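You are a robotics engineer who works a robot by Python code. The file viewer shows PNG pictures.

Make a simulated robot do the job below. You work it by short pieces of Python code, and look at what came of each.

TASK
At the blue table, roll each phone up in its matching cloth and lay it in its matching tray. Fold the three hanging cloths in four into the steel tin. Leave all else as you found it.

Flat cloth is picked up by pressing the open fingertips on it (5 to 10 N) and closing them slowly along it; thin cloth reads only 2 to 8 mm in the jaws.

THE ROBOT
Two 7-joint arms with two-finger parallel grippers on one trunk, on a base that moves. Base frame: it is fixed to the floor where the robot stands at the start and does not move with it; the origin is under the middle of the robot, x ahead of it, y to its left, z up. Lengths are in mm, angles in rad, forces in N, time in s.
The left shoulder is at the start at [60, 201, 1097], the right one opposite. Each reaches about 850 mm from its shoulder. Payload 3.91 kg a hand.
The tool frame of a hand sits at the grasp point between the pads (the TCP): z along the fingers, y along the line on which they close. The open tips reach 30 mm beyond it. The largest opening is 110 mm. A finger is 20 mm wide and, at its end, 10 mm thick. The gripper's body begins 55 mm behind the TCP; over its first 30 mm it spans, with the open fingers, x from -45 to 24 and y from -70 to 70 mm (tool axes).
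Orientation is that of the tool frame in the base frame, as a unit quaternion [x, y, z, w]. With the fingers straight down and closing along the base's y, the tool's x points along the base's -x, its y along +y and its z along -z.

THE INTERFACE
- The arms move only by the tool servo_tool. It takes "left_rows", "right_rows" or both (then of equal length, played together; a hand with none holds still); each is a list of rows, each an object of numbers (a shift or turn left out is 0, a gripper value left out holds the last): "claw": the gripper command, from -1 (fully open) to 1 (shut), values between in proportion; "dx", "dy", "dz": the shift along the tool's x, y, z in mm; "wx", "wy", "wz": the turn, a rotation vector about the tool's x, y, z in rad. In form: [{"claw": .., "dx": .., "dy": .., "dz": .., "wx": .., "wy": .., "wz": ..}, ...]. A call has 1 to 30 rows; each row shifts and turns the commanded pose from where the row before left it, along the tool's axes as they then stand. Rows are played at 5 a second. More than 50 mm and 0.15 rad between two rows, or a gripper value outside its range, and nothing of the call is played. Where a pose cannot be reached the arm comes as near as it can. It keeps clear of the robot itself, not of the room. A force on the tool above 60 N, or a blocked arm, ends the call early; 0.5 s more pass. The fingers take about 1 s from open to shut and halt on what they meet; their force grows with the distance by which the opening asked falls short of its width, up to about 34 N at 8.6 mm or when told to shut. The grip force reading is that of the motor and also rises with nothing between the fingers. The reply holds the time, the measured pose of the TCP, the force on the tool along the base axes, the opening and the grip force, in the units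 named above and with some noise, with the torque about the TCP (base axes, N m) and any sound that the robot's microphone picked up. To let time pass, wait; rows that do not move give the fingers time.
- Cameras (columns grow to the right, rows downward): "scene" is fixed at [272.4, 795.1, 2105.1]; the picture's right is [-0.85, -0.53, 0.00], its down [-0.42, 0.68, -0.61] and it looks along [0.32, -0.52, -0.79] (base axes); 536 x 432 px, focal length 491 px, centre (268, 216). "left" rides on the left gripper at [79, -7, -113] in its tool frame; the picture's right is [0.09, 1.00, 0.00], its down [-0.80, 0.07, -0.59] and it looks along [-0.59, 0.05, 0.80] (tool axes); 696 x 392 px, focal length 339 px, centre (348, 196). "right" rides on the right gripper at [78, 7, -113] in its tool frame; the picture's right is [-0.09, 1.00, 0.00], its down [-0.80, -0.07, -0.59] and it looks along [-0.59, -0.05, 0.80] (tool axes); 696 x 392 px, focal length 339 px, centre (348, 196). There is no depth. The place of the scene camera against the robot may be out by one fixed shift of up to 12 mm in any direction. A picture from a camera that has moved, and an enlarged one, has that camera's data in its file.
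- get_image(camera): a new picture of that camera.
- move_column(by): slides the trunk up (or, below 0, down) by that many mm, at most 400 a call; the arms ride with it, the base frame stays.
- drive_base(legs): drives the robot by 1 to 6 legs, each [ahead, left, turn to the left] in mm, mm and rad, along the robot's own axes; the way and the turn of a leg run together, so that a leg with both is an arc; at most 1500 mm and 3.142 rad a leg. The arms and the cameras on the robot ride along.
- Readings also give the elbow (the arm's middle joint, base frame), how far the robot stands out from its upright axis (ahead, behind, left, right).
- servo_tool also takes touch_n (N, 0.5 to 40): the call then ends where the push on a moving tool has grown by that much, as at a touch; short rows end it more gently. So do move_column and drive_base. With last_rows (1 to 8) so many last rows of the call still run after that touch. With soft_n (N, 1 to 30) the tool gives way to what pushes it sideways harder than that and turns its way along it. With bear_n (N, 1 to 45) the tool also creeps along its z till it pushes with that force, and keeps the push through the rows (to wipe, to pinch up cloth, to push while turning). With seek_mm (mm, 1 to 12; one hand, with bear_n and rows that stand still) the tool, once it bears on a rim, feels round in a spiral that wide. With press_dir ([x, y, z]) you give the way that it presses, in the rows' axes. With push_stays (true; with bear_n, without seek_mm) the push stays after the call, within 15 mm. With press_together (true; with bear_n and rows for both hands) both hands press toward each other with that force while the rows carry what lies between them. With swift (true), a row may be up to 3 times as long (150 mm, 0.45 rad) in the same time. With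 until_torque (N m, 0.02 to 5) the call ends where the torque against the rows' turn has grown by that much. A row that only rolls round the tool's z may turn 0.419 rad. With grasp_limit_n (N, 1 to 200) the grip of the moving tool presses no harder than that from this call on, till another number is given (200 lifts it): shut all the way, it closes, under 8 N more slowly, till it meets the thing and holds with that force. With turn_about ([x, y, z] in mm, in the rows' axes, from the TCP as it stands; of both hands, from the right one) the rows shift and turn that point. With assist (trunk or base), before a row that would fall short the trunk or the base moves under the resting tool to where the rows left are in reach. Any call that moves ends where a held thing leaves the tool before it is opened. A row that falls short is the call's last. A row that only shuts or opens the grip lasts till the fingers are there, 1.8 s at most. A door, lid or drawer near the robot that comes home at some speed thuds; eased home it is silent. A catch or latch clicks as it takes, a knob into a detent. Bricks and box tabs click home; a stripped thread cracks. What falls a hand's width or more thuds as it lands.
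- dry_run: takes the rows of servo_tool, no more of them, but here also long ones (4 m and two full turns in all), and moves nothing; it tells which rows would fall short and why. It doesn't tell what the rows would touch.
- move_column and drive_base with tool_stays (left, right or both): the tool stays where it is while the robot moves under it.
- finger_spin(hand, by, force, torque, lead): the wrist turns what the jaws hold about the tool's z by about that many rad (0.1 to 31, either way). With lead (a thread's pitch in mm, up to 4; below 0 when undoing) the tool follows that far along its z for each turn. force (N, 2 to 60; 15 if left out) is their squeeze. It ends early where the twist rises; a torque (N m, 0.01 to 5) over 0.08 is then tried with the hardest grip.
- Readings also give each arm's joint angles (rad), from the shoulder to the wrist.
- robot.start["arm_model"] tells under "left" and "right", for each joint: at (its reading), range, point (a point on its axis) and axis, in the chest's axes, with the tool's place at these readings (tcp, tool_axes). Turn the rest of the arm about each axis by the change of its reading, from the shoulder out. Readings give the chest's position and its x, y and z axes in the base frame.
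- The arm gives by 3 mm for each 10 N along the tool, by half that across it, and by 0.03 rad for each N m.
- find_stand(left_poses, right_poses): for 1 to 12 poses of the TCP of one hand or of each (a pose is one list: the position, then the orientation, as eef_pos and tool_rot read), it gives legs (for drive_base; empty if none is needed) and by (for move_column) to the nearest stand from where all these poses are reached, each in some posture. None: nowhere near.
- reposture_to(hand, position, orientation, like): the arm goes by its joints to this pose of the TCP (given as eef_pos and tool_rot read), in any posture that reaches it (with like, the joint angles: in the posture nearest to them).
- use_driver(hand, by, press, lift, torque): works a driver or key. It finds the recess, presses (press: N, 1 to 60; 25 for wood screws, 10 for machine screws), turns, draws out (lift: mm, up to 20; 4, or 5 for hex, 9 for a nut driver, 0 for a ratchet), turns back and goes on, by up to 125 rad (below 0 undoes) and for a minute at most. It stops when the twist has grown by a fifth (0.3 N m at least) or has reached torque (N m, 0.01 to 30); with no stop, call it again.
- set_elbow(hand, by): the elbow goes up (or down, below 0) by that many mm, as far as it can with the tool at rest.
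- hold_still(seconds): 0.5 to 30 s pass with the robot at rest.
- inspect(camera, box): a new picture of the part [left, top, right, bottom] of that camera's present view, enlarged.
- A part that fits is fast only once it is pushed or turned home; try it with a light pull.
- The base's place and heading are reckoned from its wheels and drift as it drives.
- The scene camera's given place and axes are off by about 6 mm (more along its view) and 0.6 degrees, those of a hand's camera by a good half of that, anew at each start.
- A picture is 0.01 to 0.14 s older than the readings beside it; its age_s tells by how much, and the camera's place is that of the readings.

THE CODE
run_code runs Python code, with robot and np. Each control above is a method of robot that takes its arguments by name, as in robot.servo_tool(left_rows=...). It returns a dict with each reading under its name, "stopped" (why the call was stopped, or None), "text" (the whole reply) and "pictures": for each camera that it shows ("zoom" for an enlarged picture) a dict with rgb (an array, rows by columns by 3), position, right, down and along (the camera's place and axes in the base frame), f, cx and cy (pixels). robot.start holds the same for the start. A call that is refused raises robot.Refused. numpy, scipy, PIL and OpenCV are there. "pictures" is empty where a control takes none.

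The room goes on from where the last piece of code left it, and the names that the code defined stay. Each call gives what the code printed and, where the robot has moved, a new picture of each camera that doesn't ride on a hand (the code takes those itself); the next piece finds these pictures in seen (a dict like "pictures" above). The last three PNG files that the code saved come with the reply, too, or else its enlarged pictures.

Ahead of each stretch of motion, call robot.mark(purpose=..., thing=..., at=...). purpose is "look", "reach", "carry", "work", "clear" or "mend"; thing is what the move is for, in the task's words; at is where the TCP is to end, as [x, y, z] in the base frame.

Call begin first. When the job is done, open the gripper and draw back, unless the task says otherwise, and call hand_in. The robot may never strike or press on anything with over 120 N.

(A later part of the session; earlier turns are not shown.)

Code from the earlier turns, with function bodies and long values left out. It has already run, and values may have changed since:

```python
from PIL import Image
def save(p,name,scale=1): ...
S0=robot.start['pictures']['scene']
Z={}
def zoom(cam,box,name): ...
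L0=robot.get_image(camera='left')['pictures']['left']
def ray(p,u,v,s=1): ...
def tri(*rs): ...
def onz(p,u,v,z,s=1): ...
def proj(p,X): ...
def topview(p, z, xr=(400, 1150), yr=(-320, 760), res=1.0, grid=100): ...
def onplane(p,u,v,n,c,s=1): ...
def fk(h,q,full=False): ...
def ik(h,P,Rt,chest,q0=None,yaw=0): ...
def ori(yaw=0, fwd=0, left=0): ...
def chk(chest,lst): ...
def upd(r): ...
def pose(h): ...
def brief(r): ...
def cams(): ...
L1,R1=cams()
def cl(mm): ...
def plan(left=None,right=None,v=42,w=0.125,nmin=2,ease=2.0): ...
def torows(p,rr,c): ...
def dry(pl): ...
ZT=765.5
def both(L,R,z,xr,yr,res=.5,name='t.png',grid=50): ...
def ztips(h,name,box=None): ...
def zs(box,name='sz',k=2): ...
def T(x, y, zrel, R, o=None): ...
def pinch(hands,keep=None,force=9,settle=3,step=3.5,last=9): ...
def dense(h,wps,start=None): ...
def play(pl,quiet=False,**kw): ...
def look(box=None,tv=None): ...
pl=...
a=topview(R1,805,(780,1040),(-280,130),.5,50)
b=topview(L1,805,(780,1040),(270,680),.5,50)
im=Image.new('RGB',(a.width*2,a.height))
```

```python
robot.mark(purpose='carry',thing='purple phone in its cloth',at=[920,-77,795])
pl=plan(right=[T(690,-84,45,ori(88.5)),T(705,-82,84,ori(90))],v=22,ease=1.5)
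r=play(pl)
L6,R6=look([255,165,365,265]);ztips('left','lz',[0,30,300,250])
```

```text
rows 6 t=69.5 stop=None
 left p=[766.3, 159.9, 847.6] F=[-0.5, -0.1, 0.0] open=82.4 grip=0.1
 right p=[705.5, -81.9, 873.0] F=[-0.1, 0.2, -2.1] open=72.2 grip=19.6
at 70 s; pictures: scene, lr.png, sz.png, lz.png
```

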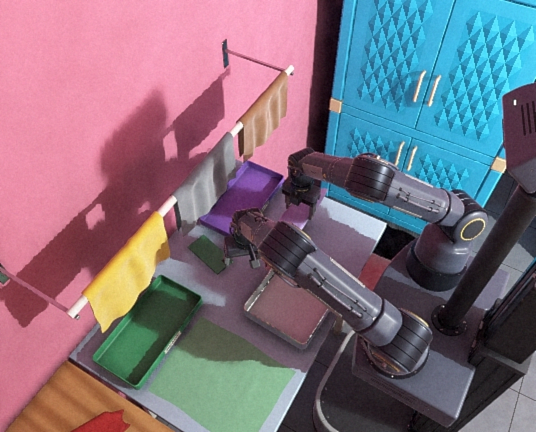

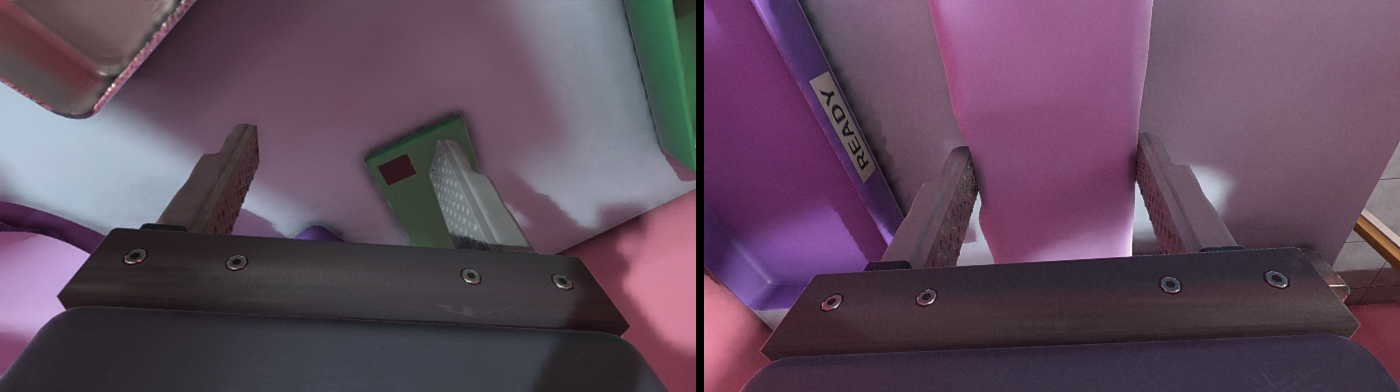

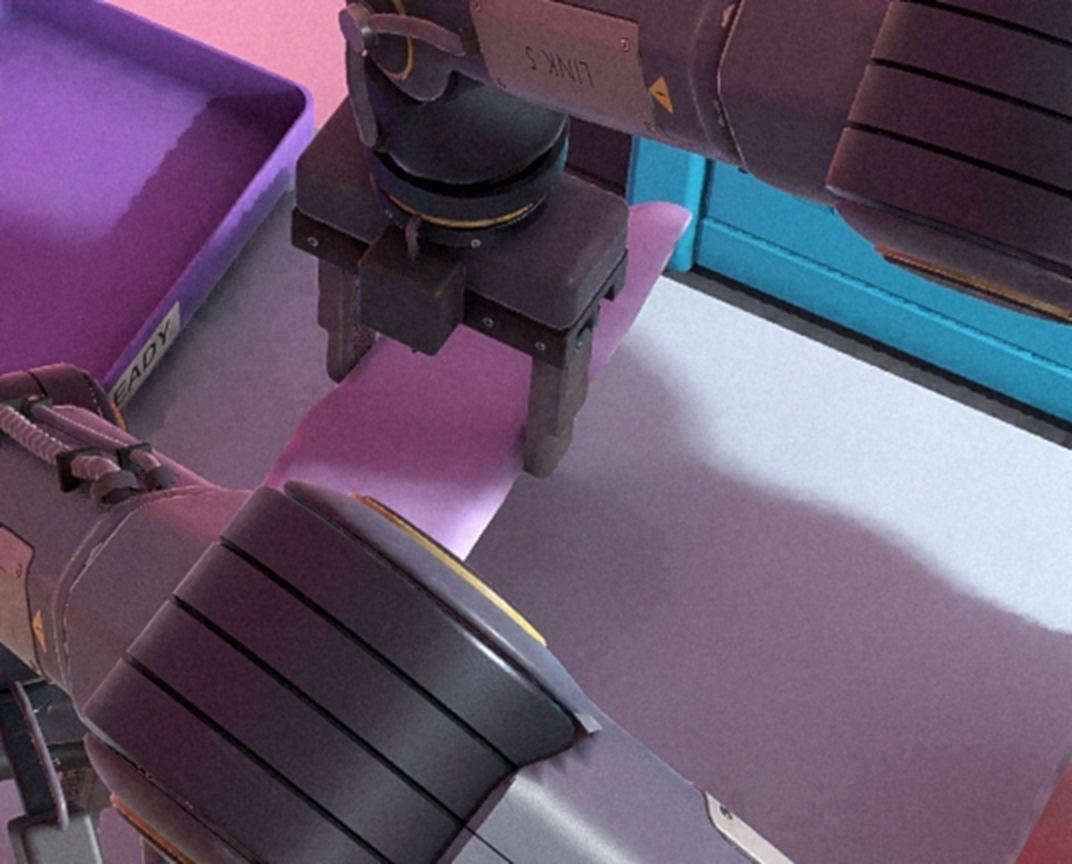

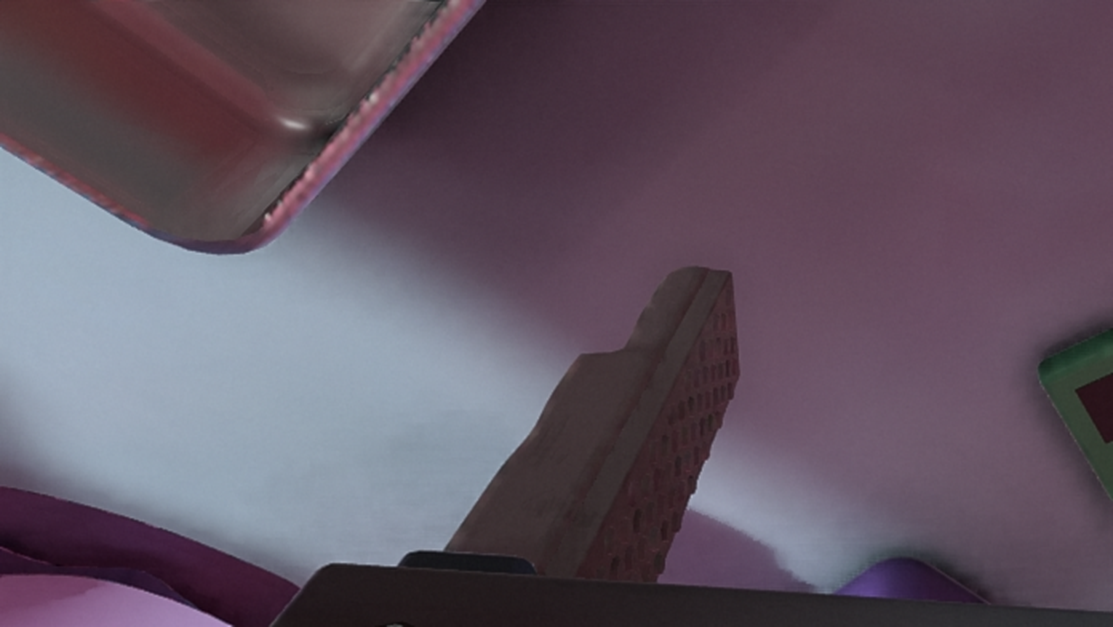

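```python
pl=plan(right=[T(765,-79,60,ori(91,1)),T(830,-77,52,ori(91.3,3)),T(893,-76,50,ori(91.3,4)),T(911,-76,30,ori(91.3,4)),T(921,-76,13,ori(91.3,4))],v=[26,22,20,12,10],ease=1.5)
dry(pl);r=play(pl)
print(r['right_elbow'],r['chest position'])
L6,R6=look([190,140,310,260]);save(R6,'r.png',1.6)
```

```text
15 every row is in reach
rows 15 t=74.0 stop=None
 left p=[766.2, 159.8, 847.6] F=[-0.4, 0.2, -0.2] open=82.4 grip=0.1
 right p=[918.8, -74.0, 803.6] F=[-0.3, 0.1, -1.8] open=72.4 grip=20.3
[595.0, -64.0, 1074.0] [209.4, 61.6, 1061.9]
at 74 s; pictures: scene, lr.png, sz.png, r.png
```

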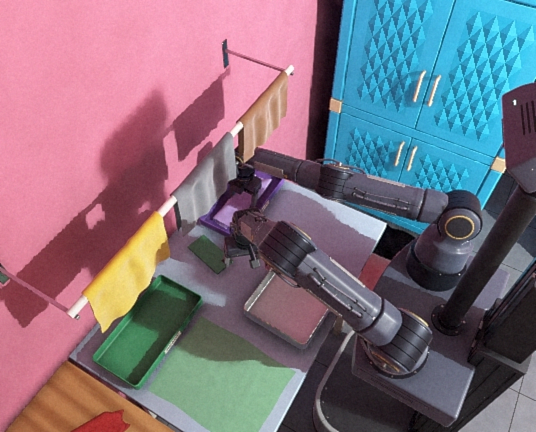

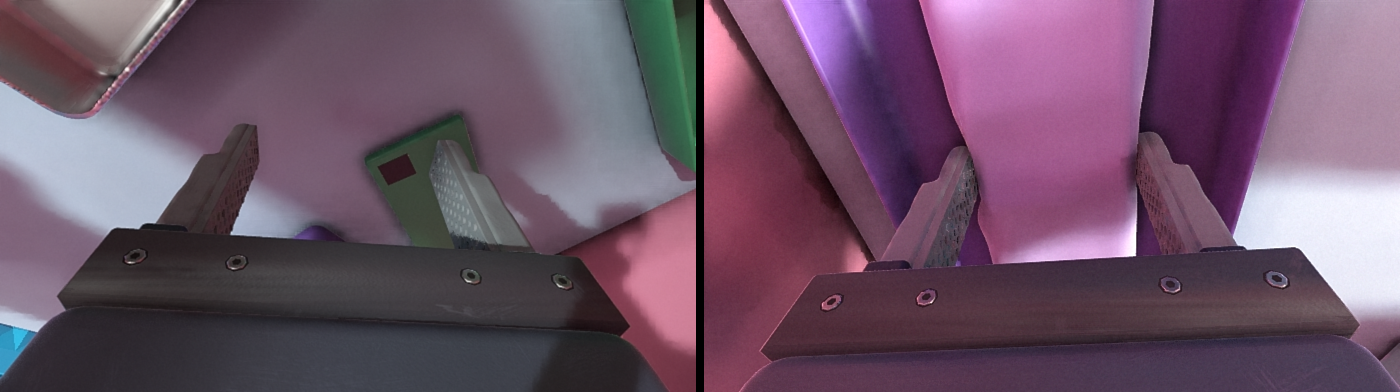

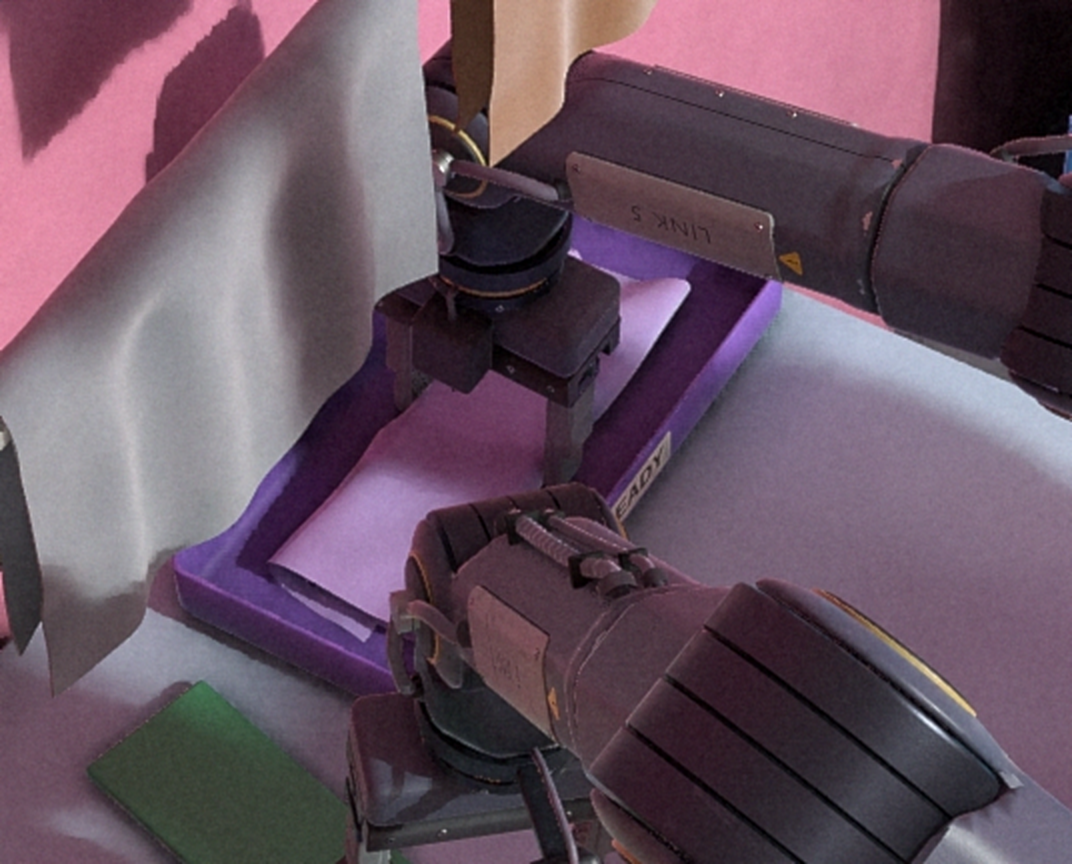

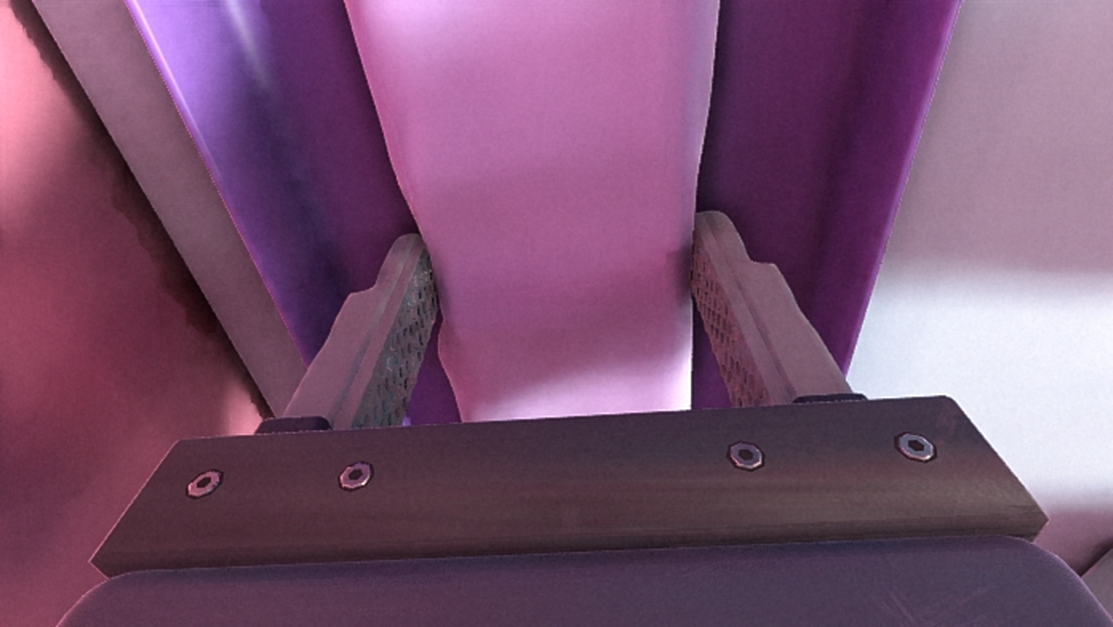

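```python
r=play({'right':[dict(dz=3),dict(dz=2),dict(dz=2),dict(dz=1.5),dict(dz=1.5),dict(dz=1.5)]},touch_n=3)
robot.mark(purpose='clear',thing='purple phone in its cloth',at=[640,-60,900])
r=play({'right':[dict(claw=cl(86))]},grasp_limit_n=200)
pl=plan(right=[T(920,-75,26,ori(91.3,4)),T(905,-75,52,ori(91.3,5)),T(800,-72,58,ori(91,5),80),T(690,-65,100,ori(91,0),50)],v=[16,20,40,42],ease=1.5)
play(pl)
robot.mark(purpose='reach',thing='green phone',at=[888.5,159.5,791])
pl=plan(left=[T(850,160,46,ori(-22,3),86),T(888.5,159.5,18,ori(-13.1),86)],v=[32,20],w=.11)
dry(pl);play(pl)
L6,R6=look([190,140,310,260]);save(L6,'l.png',2)
```

```text
rows 6 t=75.1 stop=stopped in row 3 (right hand): the force on the tool changed by as much as was asked; the commanded pose now lies on the row's line, as far along as the tool got
 left p=[766.3, 159.8, 847.6] F=[-0.5, 0.0, 0.0] open=82.4 grip=0.1
 right p=[919.3, -75.0, 800.8] F=[-0.2, 0.1, -1.8] open=72.4 grip=20.7
rows 1 t=75.9 stop=None
 left p=[766.2, 159.8, 847.7] F=[-0.3, 0.1, -0.1] open=82.4 grip=0.1
 right p=[919.3, -74.3, 801.3] F=[0.0, 0.2, -0.3] open=86.4 grip=0.1
rows 10 t=79.0 stop=None
 left p=[766.2, 160.0, 847.6] F=[-0.3, 0.2, -0.2] open=82.4 grip=0.1
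 right p=[690.3, -66.6, 889.4] F=[0.1, 0.2, 0.0] open=50.2 grip=0.1
9 every row is in reach
rows 9 t=81.2 stop=None
 left p=[888.7, 159.8, 808.1] F=[-0.1, 0.0, 0.2] open=85.6 grip=0.1
 right p=[690.2, -66.6, 889.5] F=[-0.1, 0.2, 0.0] open=50.2 grip=0.2
at 81 s; pictures: scene, lr.png, sz.png, l.png
```

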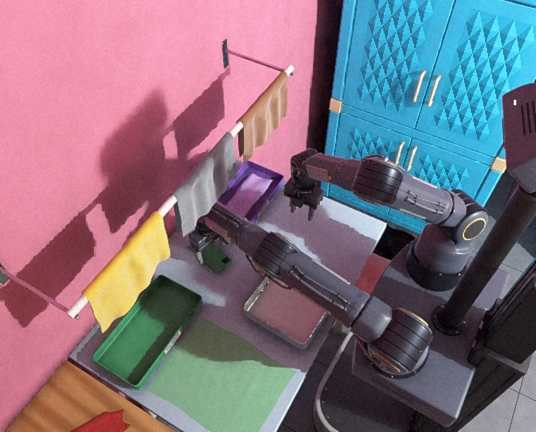

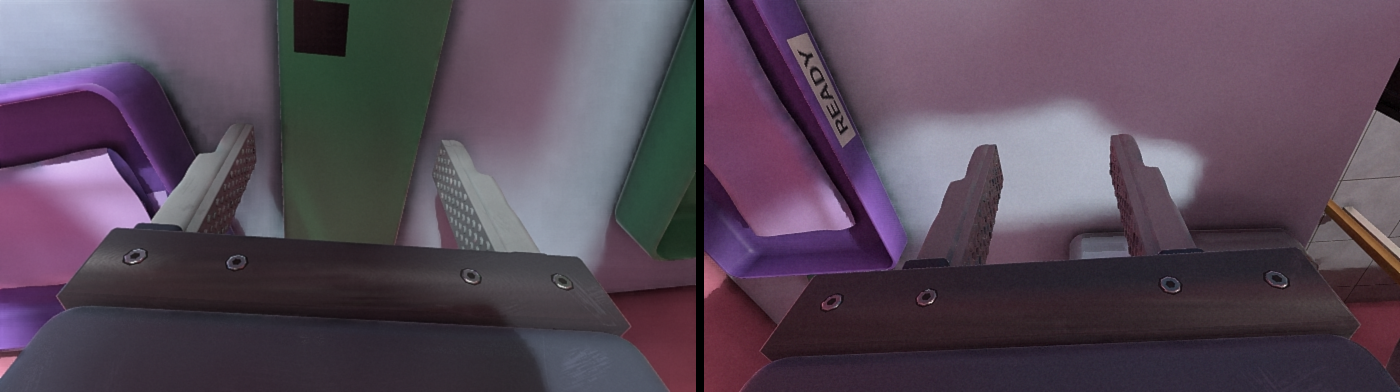

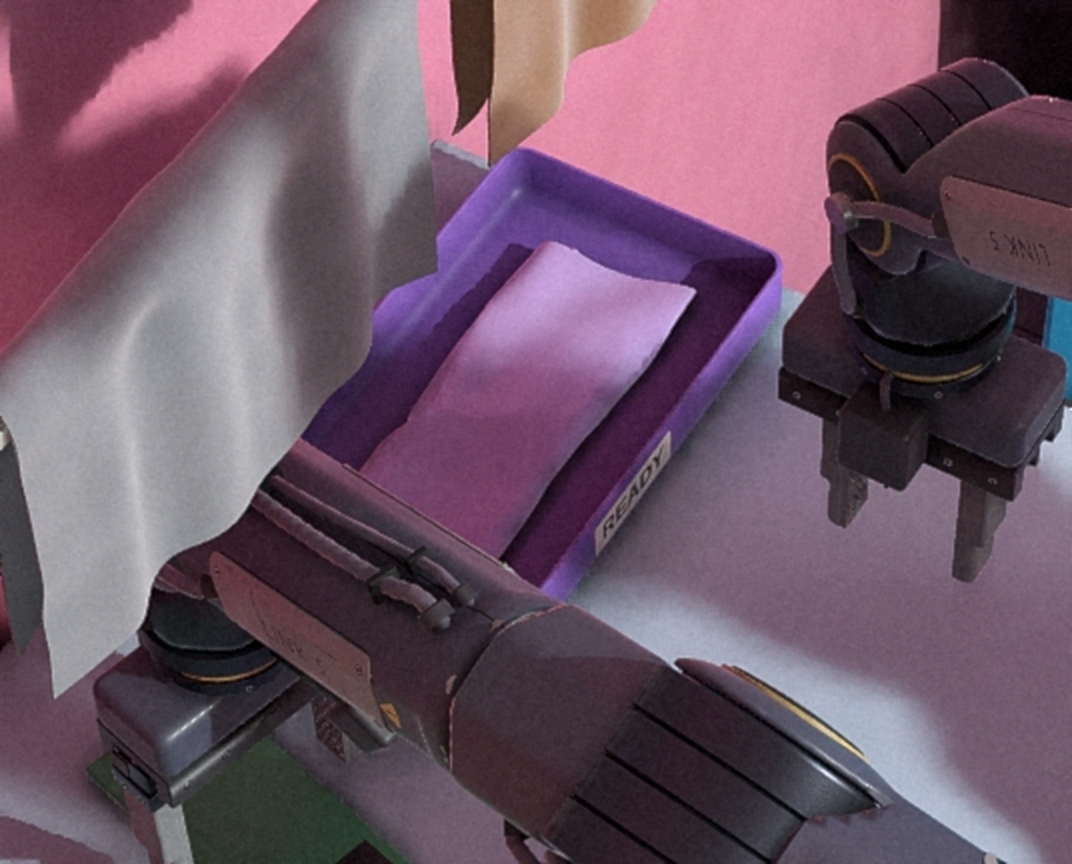

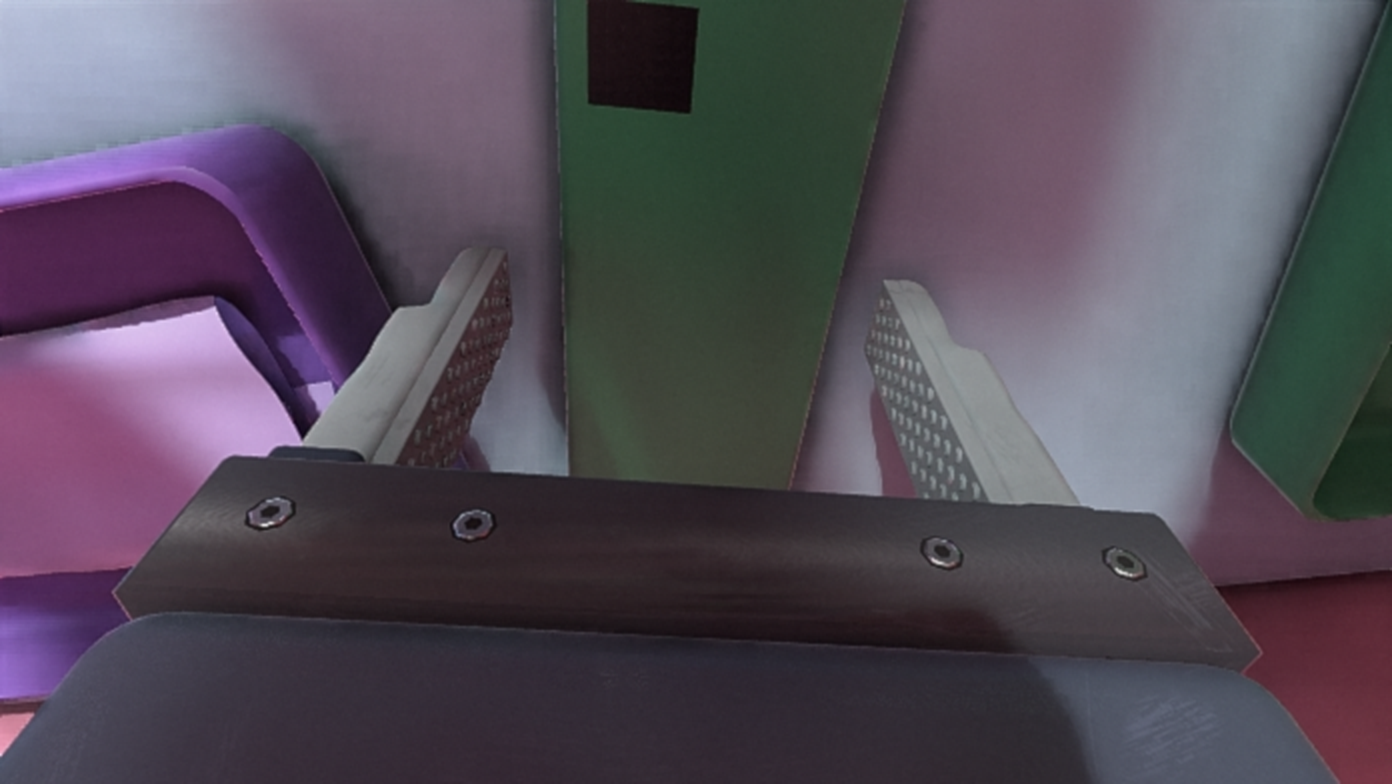

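```python
a,b,c,d=[onz(L6,u,v,775,2) for u,v in[(555,0),(570,475),(905,0),(790,488)]]
ax=(b-a)/np.linalg.norm(b-a)+(d-c)/np.linalg.norm(d-c);ax/=np.linalg.norm(ax);nn=np.array([-ax[1],ax[0],0])
yaw=np.degrees(np.arctan2(ax[1],ax[0]));mid=(a+b+c+d)/4;p,_=pose('left')
off=(mid-p)@nn;print(a,b,c,d,yaw,off,(c-a)@nn, onz(L6,588,104,775,2),onz(L6,691,113,775,2))
tg=p+nn*off;tg[2]=792.2
play(plan(left=[(tg,ori(yaw))],v=8,ease=1),touch_n=5)
r=play({'left':[dict(claw=1.0)]},grasp_limit_n=20)
g=topview(L1,ZT+1,(430,860),(300,650),.5,50);g2=topview(S0,ZT+1,(430,860),(300,650),.5,50)
im=Image.new('RGB',(g.width*2,g.height));im.paste(g,(0,0));im.paste(topview(L0,ZT+1,(430,860),(300,650),.5,50),(g.width,0));im.save('t.png')
zs([200,300,440,432])
ztips('right','rz',[560,60,696,320])
```

```text
[823.8 142.6 775. ] [942.1 115.2 775. ] [832.9 207.2 775. ] [956.1 178.6 775. ] -13.031156326305304 1.0858389843693876 64.96648553695722 [842.6 144.4 775. ] [847.2 164.8 775. ]
rows 3 t=82.4 stop=None
 left p=[889.1, 160.8, 792.0] F=[-0.6, 0.2, 0.1] open=85.6 grip=0.1
 right p=[690.2, -66.6, 889.5] F=[0.0, 0.2, 0.0] open=50.2 grip=0.1
rows 1 t=83.5 stop=None
 left p=[889.3, 160.9, 791.9] F=[-0.1, -0.2, 0.3] open=69.6 grip=19.7
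 right p=[690.2, -66.7, 889.5] F=[-0.1, 0.2, 0.1] open=50.2 grip=0.1
at 84 s; pictures: scene, t.png, sz.png, rz.png
```

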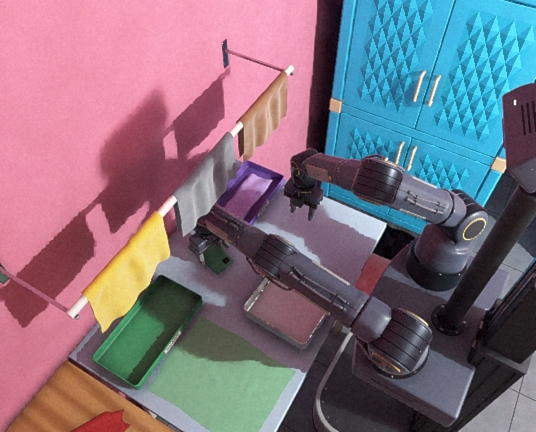

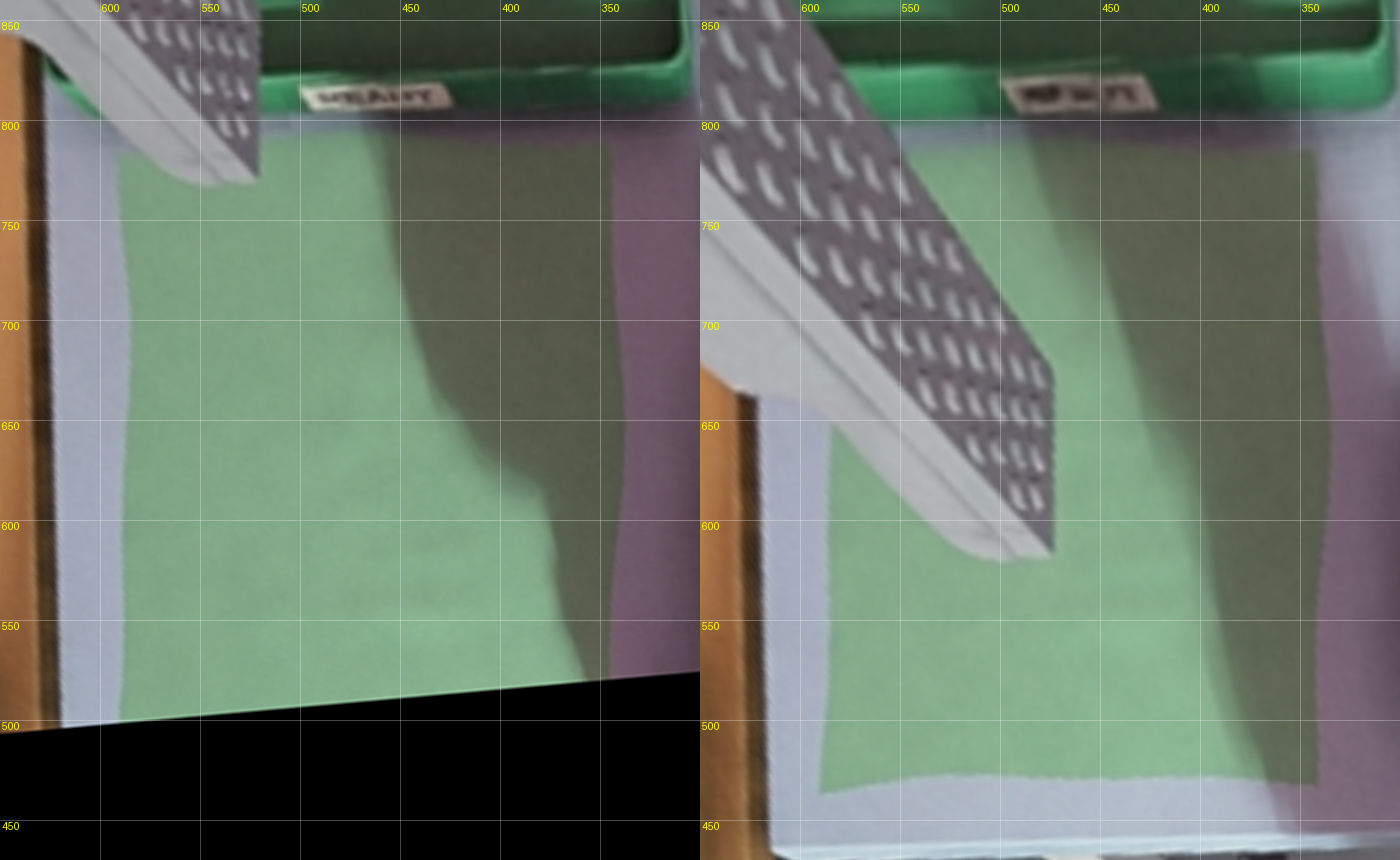

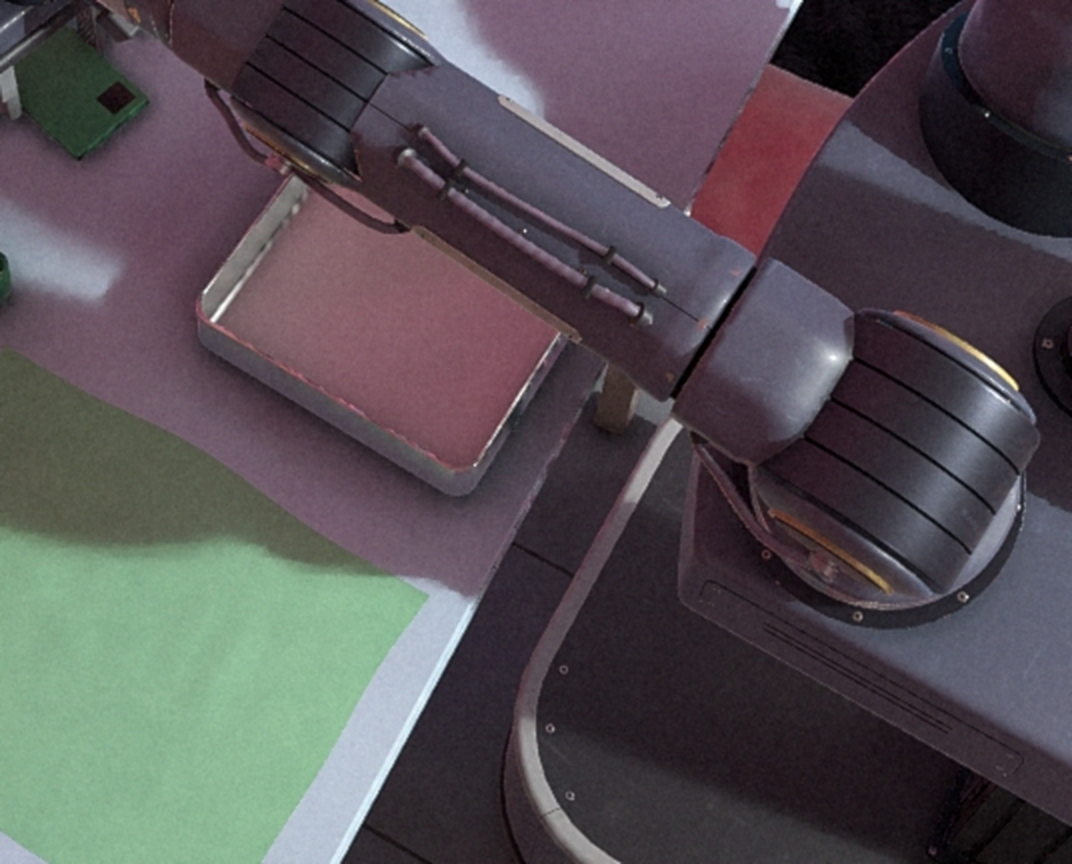

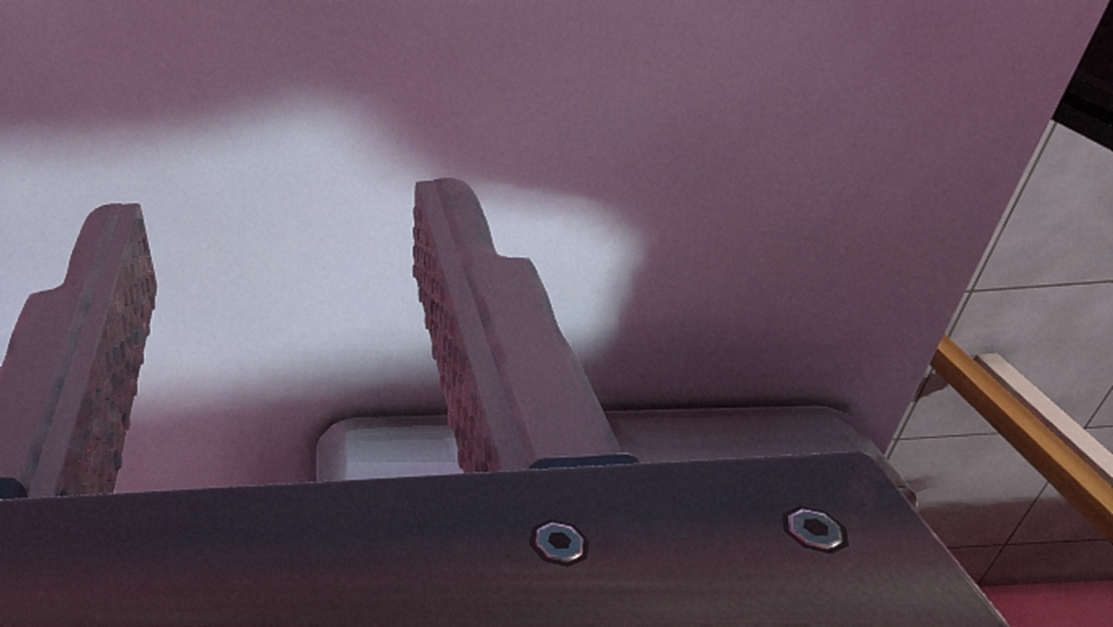

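```python
print(onz(Z['rz'],940,345,0,1.6),onz(Z['rz'],985,360,0,1.6))
robot.mark(purpose='carry',thing='green phone',at=[674,467,793])
pl=plan(left=[T(880,163,34,ori(-14)),T(800,235,52,ori(-38)),T(735,345,52,ori(-66)),T(678,455,34,ori(-87)),T(674,467,9,ori(-89.3))],v=[20,40,42,40,18],w=.12)
dry(pl);r=play(pl)
r=play({'left':[dict(dz=2.5),dict(dz=2),dict(dz=1.5)]},touch_n=4)
L6,R6=look(None,(ZT+1,(560,860),(330,630)))
```

```text
[-294.4  696.4    0. ] [-377.5  731.9    0. ]
17 every row is in reach
rows 17 t=87.3 stop=None
 left p=[672.0, 465.8, 799.5] F=[0.1, 0.1, -1.2] open=69.6 grip=20.1
 right p=[690.3, -66.0, 889.4] F=[0.1, 0.1, -0.2] open=50.2 grip=0.1
rows 3 t=88.8 stop=None
 left p=[672.0, 465.9, 793.5] F=[-0.3, 0.1, -1.5] open=69.6 grip=19.9
 right p=[690.2, -66.0, 889.4] F=[0.0, 0.0, -0.2] open=50.2 grip=0.1
at 89 s; pictures: scene, lr.png, t.png
```

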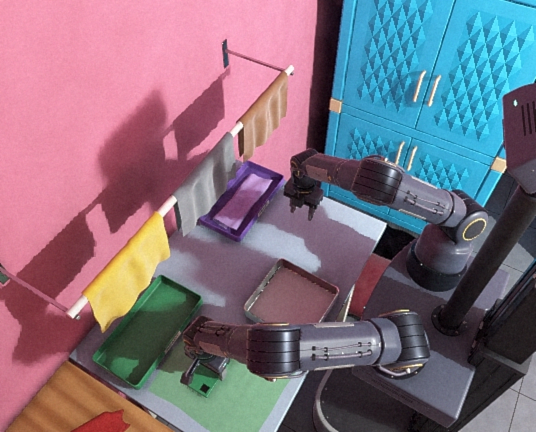

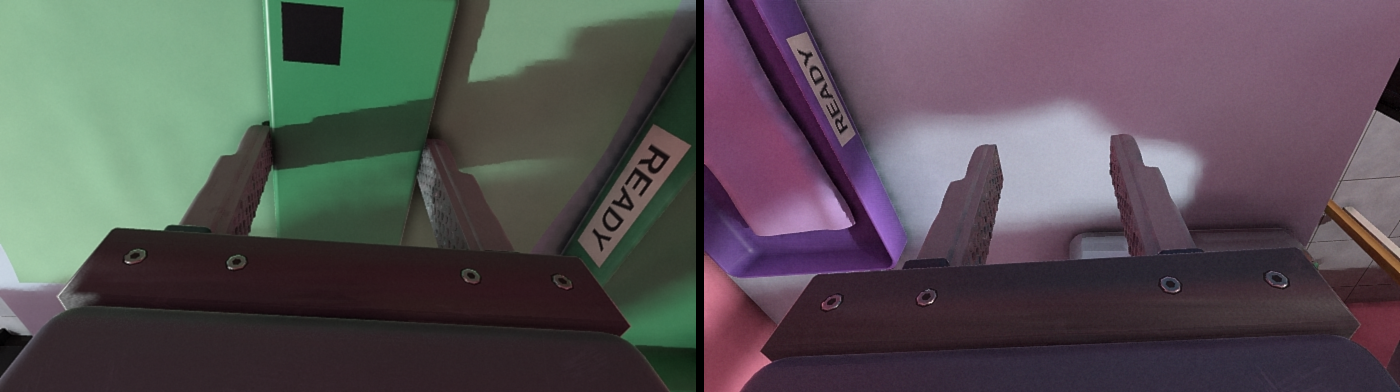

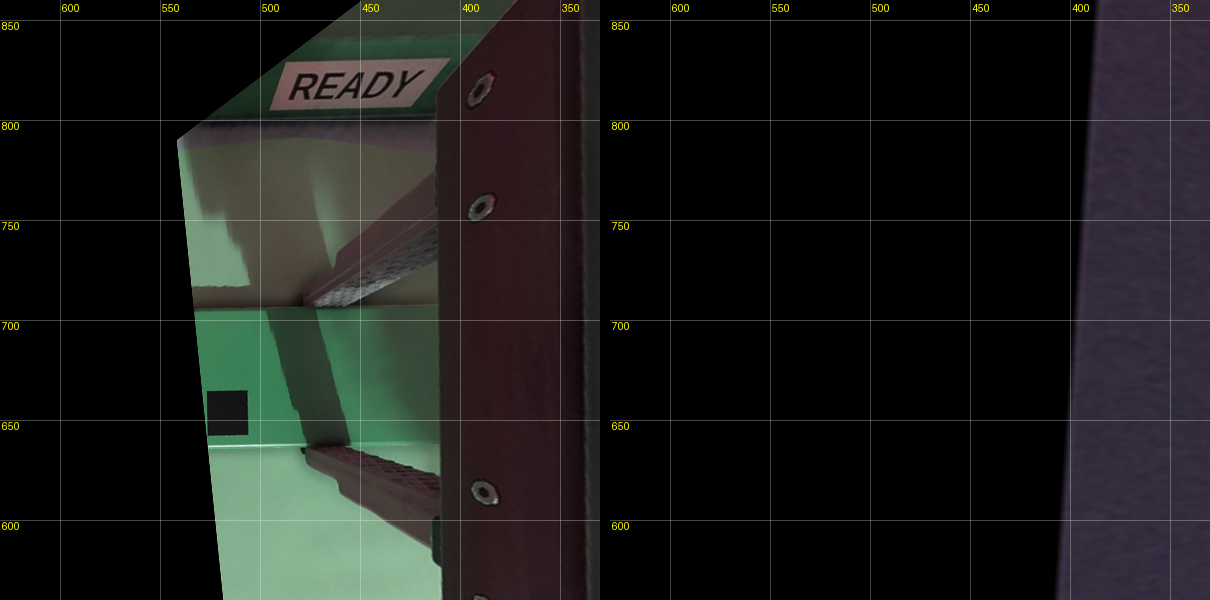

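```python
robot.mark(purpose='clear',thing='green phone',at=[675,470,825])
r=play({'left':[dict(claw=cl(80))]},grasp_limit_n=200)
robot.mark(purpose='reach',thing='green cloth',at=[762,566,792])
play(plan(left=[T(673,467,26,ori(-89),80),T(700,510,44,ori(-89),70),T(750,560,44,ori(-89),36)],v=[18,32,32]))
r=upd(robot.drive_base(legs=[[0,240,0]],tool_stays='left'));brief(r);print(r['robot x, y, heading'],r['chest position'],r['stands out'])
L6,R6=look(None,(ZT+1,(560,860),(300,630)))
```

```text
rows 1 t=89.6 stop=None
 left p=[672.2, 466.0, 794.8] F=[-0.2, 0.3, 0.5] open=79.6 grip=0.1
 right p=[690.2, -66.0, 889.5] F=[0.0, 0.0, -0.2] open=50.2 grip=0.1
rows 8 t=91.6 stop=None
 left p=[749.5, 560.2, 833.1] F=[0.1, 0.0, 0.5] open=35.6 grip=0.0
 right p=[690.1, -65.8, 889.9] F=[-0.1, 0.0, -0.1] open=50.2 grip=0.1
t=96.8 stop=None
 left p=[752.8, 550.0, 833.8] F=[-0.3, 0.1, 0.3] open=35.6 grip=0.0
 right p=[691.0, 164.4, 889.9] F=[0.0, -0.2, -0.1] open=50.2 grip=0.0
[206.2, 298.7, -0.002] [210.1, 295.2, 1061.2] [600.0, 290.0, 430.0, 300.0]
at 97 s; pictures: scene, lr.png, t.png
```

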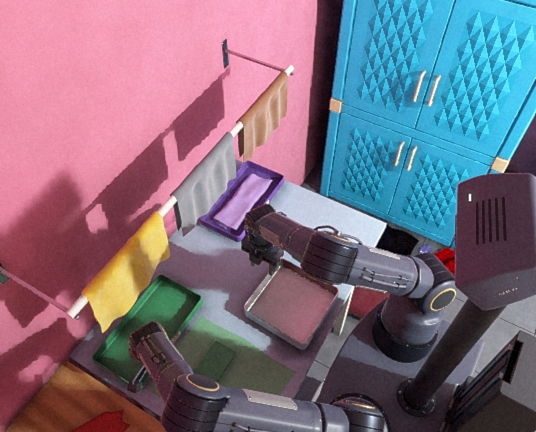

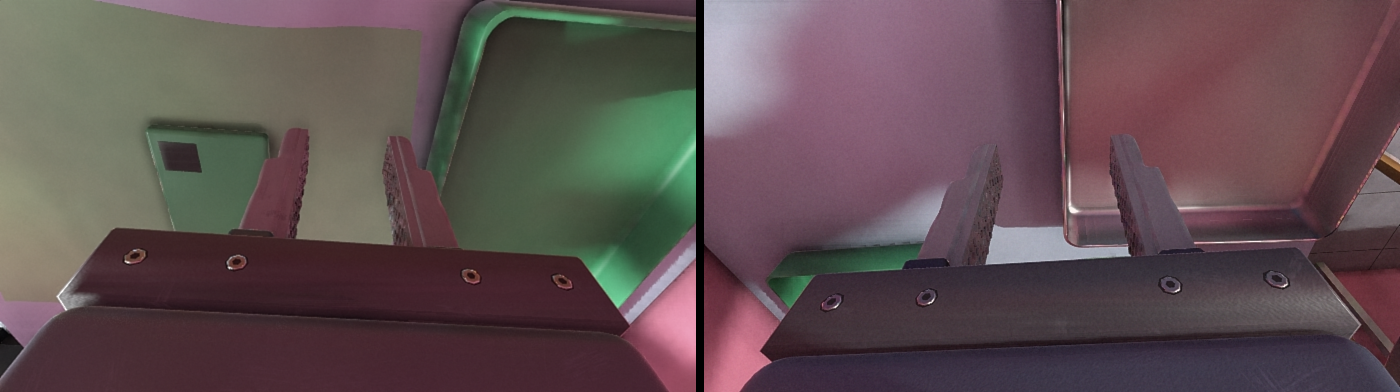

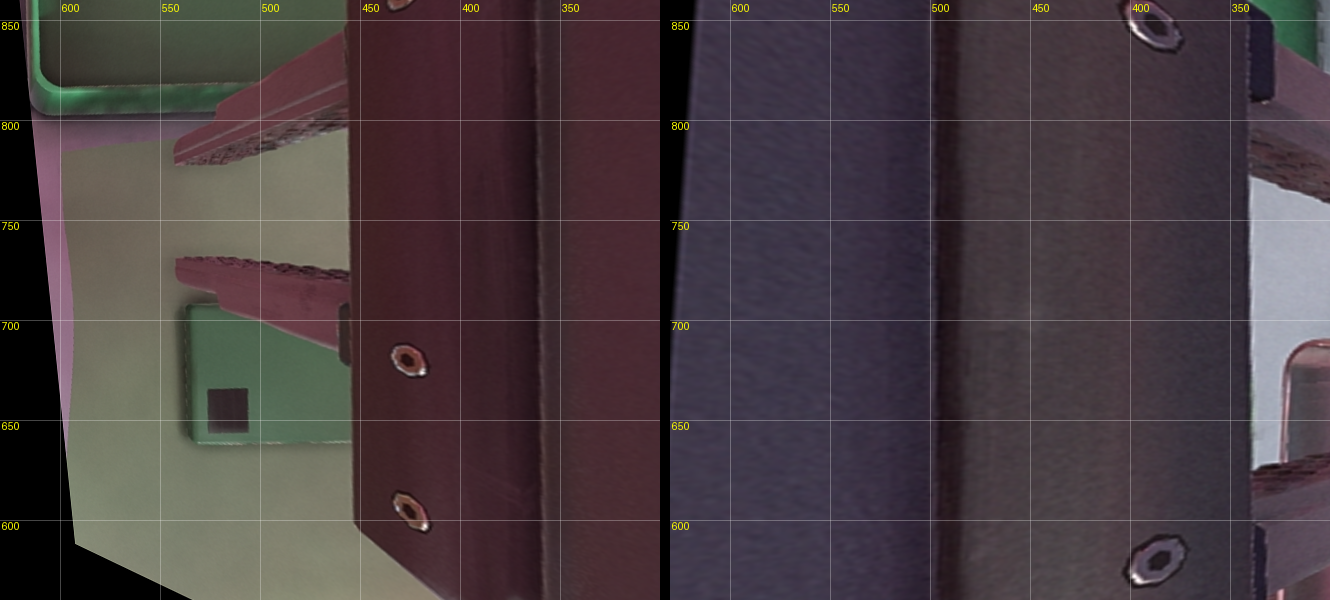

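```python
p,R=pose('left')
ztips('left','lz',[330,100,530,260])
for u,v in[(388,136),(409,139),(417,168),(430,171),(457,246),(408,245)]:
    X=onplane(L6,u,v,R[:,0],R[:,0]@p+10);print((u,v),R.T@(X-p))
print('rim',[onz(L6,u,v,805) for u,v in[(483,45),(444,185)]],'foot',[onz(L6,u,v,ZT) for u,v in[(458,35),(428,170)]])
pl=plan(left=[T(757,562,36,ori(-89),36),T(765,574,14,ori(-89),36)],right=[T(745,315,62,ori(91),38),T(766,367,14,ori(91),36)],v=[40,22])
dry(pl);play(pl)
L6,R6=look(None,(ZT+1,(620,860),(300,630)))
```

```text
(388, 136) [10.  18.3 30.7]
(409, 139) [10.  27.9 29.3]
(417, 168) [10.  27.5  4. ]
(430, 171) [10.  32.5  2.4]
(457, 246) [ 10.   32.4 -39.4]
(408, 245) [ 10.   17.5 -40.3]
rim [array([800.7, 603.3, 805. ]), array([803.5, 537.2, 805. ])] foot [array([802.6, 599.3, 765.5]), array([806.8, 521.6, 765.5])]
10 every row is in reach
rows 10 t=99.2 stop=None
 left p=[764.6, 574.7, 803.6] F=[-0.2, 0.1, 0.6] open=35.6 grip=0.1
 right p=[766.2, 367.1, 804.1] F=[0.0, 0.2, -0.2] open=37.6 grip=0.0
at 99 s; pictures: scene, lz.png, lr.png, t.png
```

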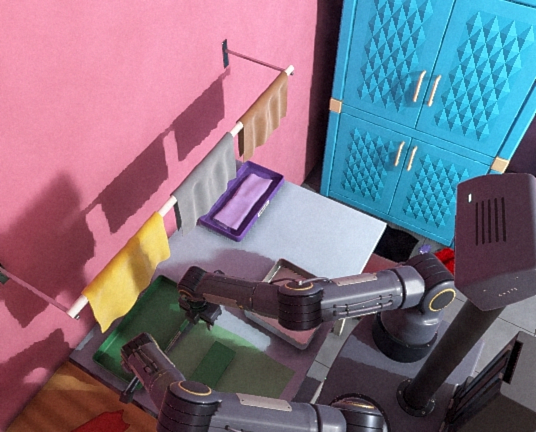

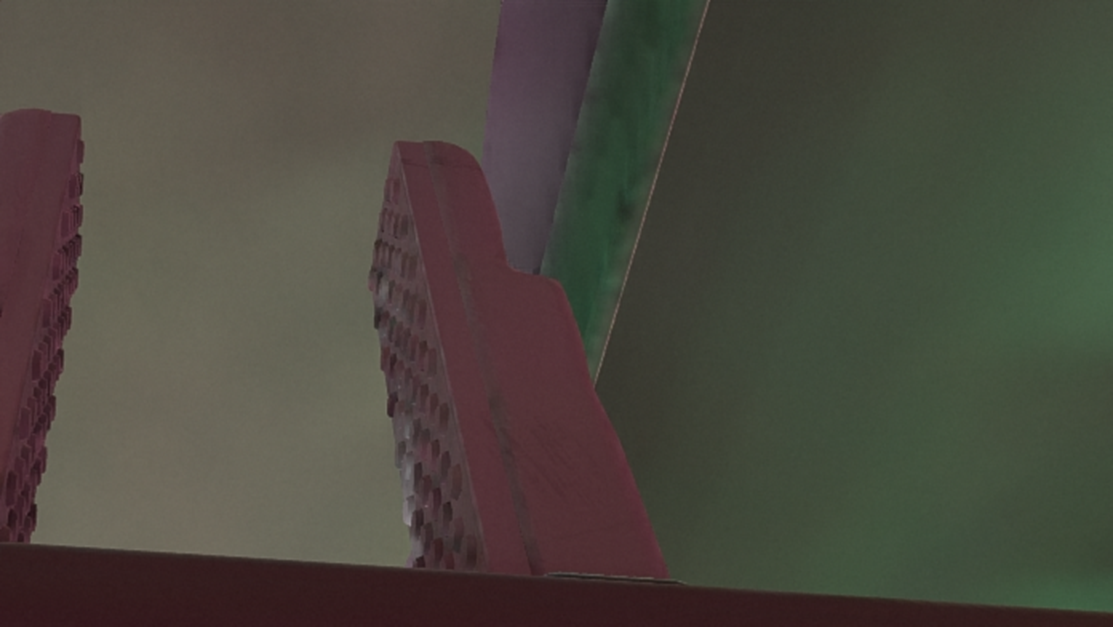

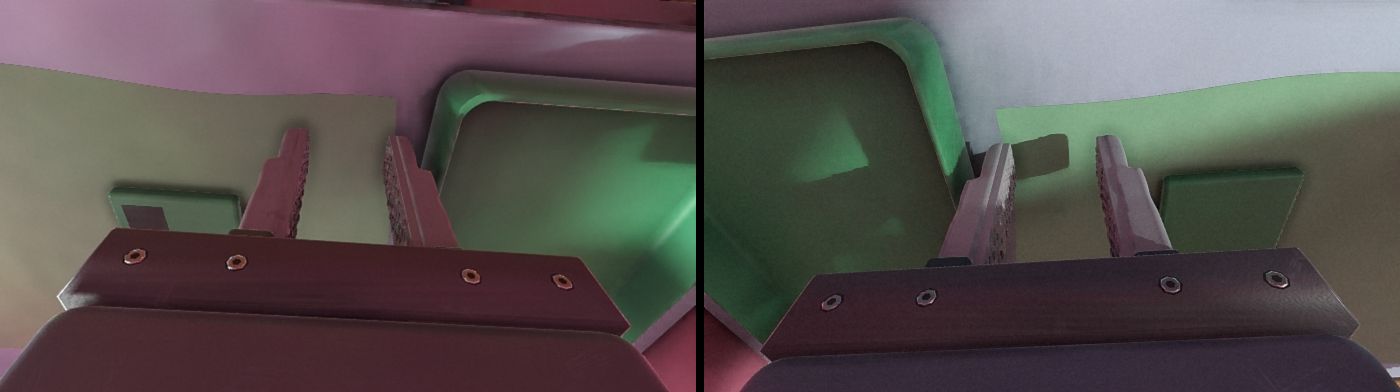

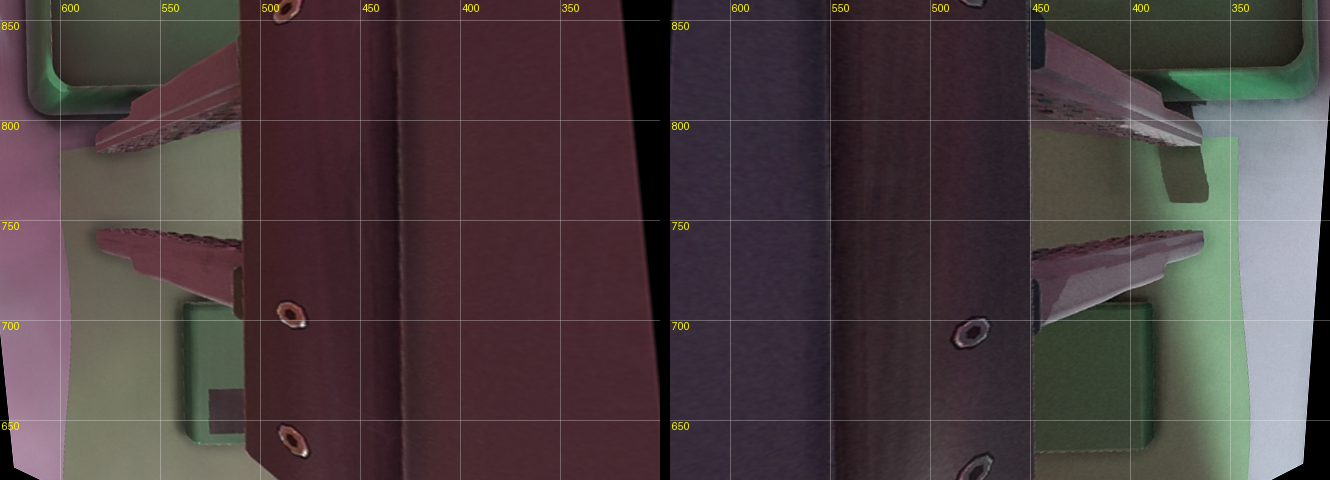

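```python
ZT=760.4;TL=30.
def fixcam(p,h):
    # the right hand camera sits about 5 mm farther along the tool than told
    if h=='right' and not p.get('fixed'):
        p=dict(p);p['position']=np.array(p['position'])+5.0*pose(h)[1][:,2];p['fixed']=True
    return p
def cams():
    return robot.get_image(camera='left')['pictures']['left'],fixcam(robot.get_image(camera='right')['pictures']['right'],'right')
pl=plan(left=[([768.8,577,792],ori(-89))],right=[([774.2,369,792],ori(91))],v=10,ease=1);play(pl)
r=pinch(['left','right'],keep=[-1,0,0])
ztips('left','lz');ztips('right','rz');L6,R6=look()
```

```text
rows 3 t=100.2 stop=None
 left p=[769.3, 576.9, 792.1] F=[0.0, 0.0, 0.2] open=35.6 grip=0.1
 right p=[774.5, 369.2, 791.9] F=[-0.3, 0.2, -0.1] open=37.6 grip=0.1
rows 15 t=103.7 stop=None
 left p=[754.0, 575.7, 791.6] F=[1.4, -0.6, 8.2] open=1.6 grip=15.5
 right p=[757.9, 369.4, 790.9] F=[1.8, 0.5, 9.1] open=1.8 grip=20.0
at 104 s; pictures: scene, lz.png, rz.png, lr.png
```

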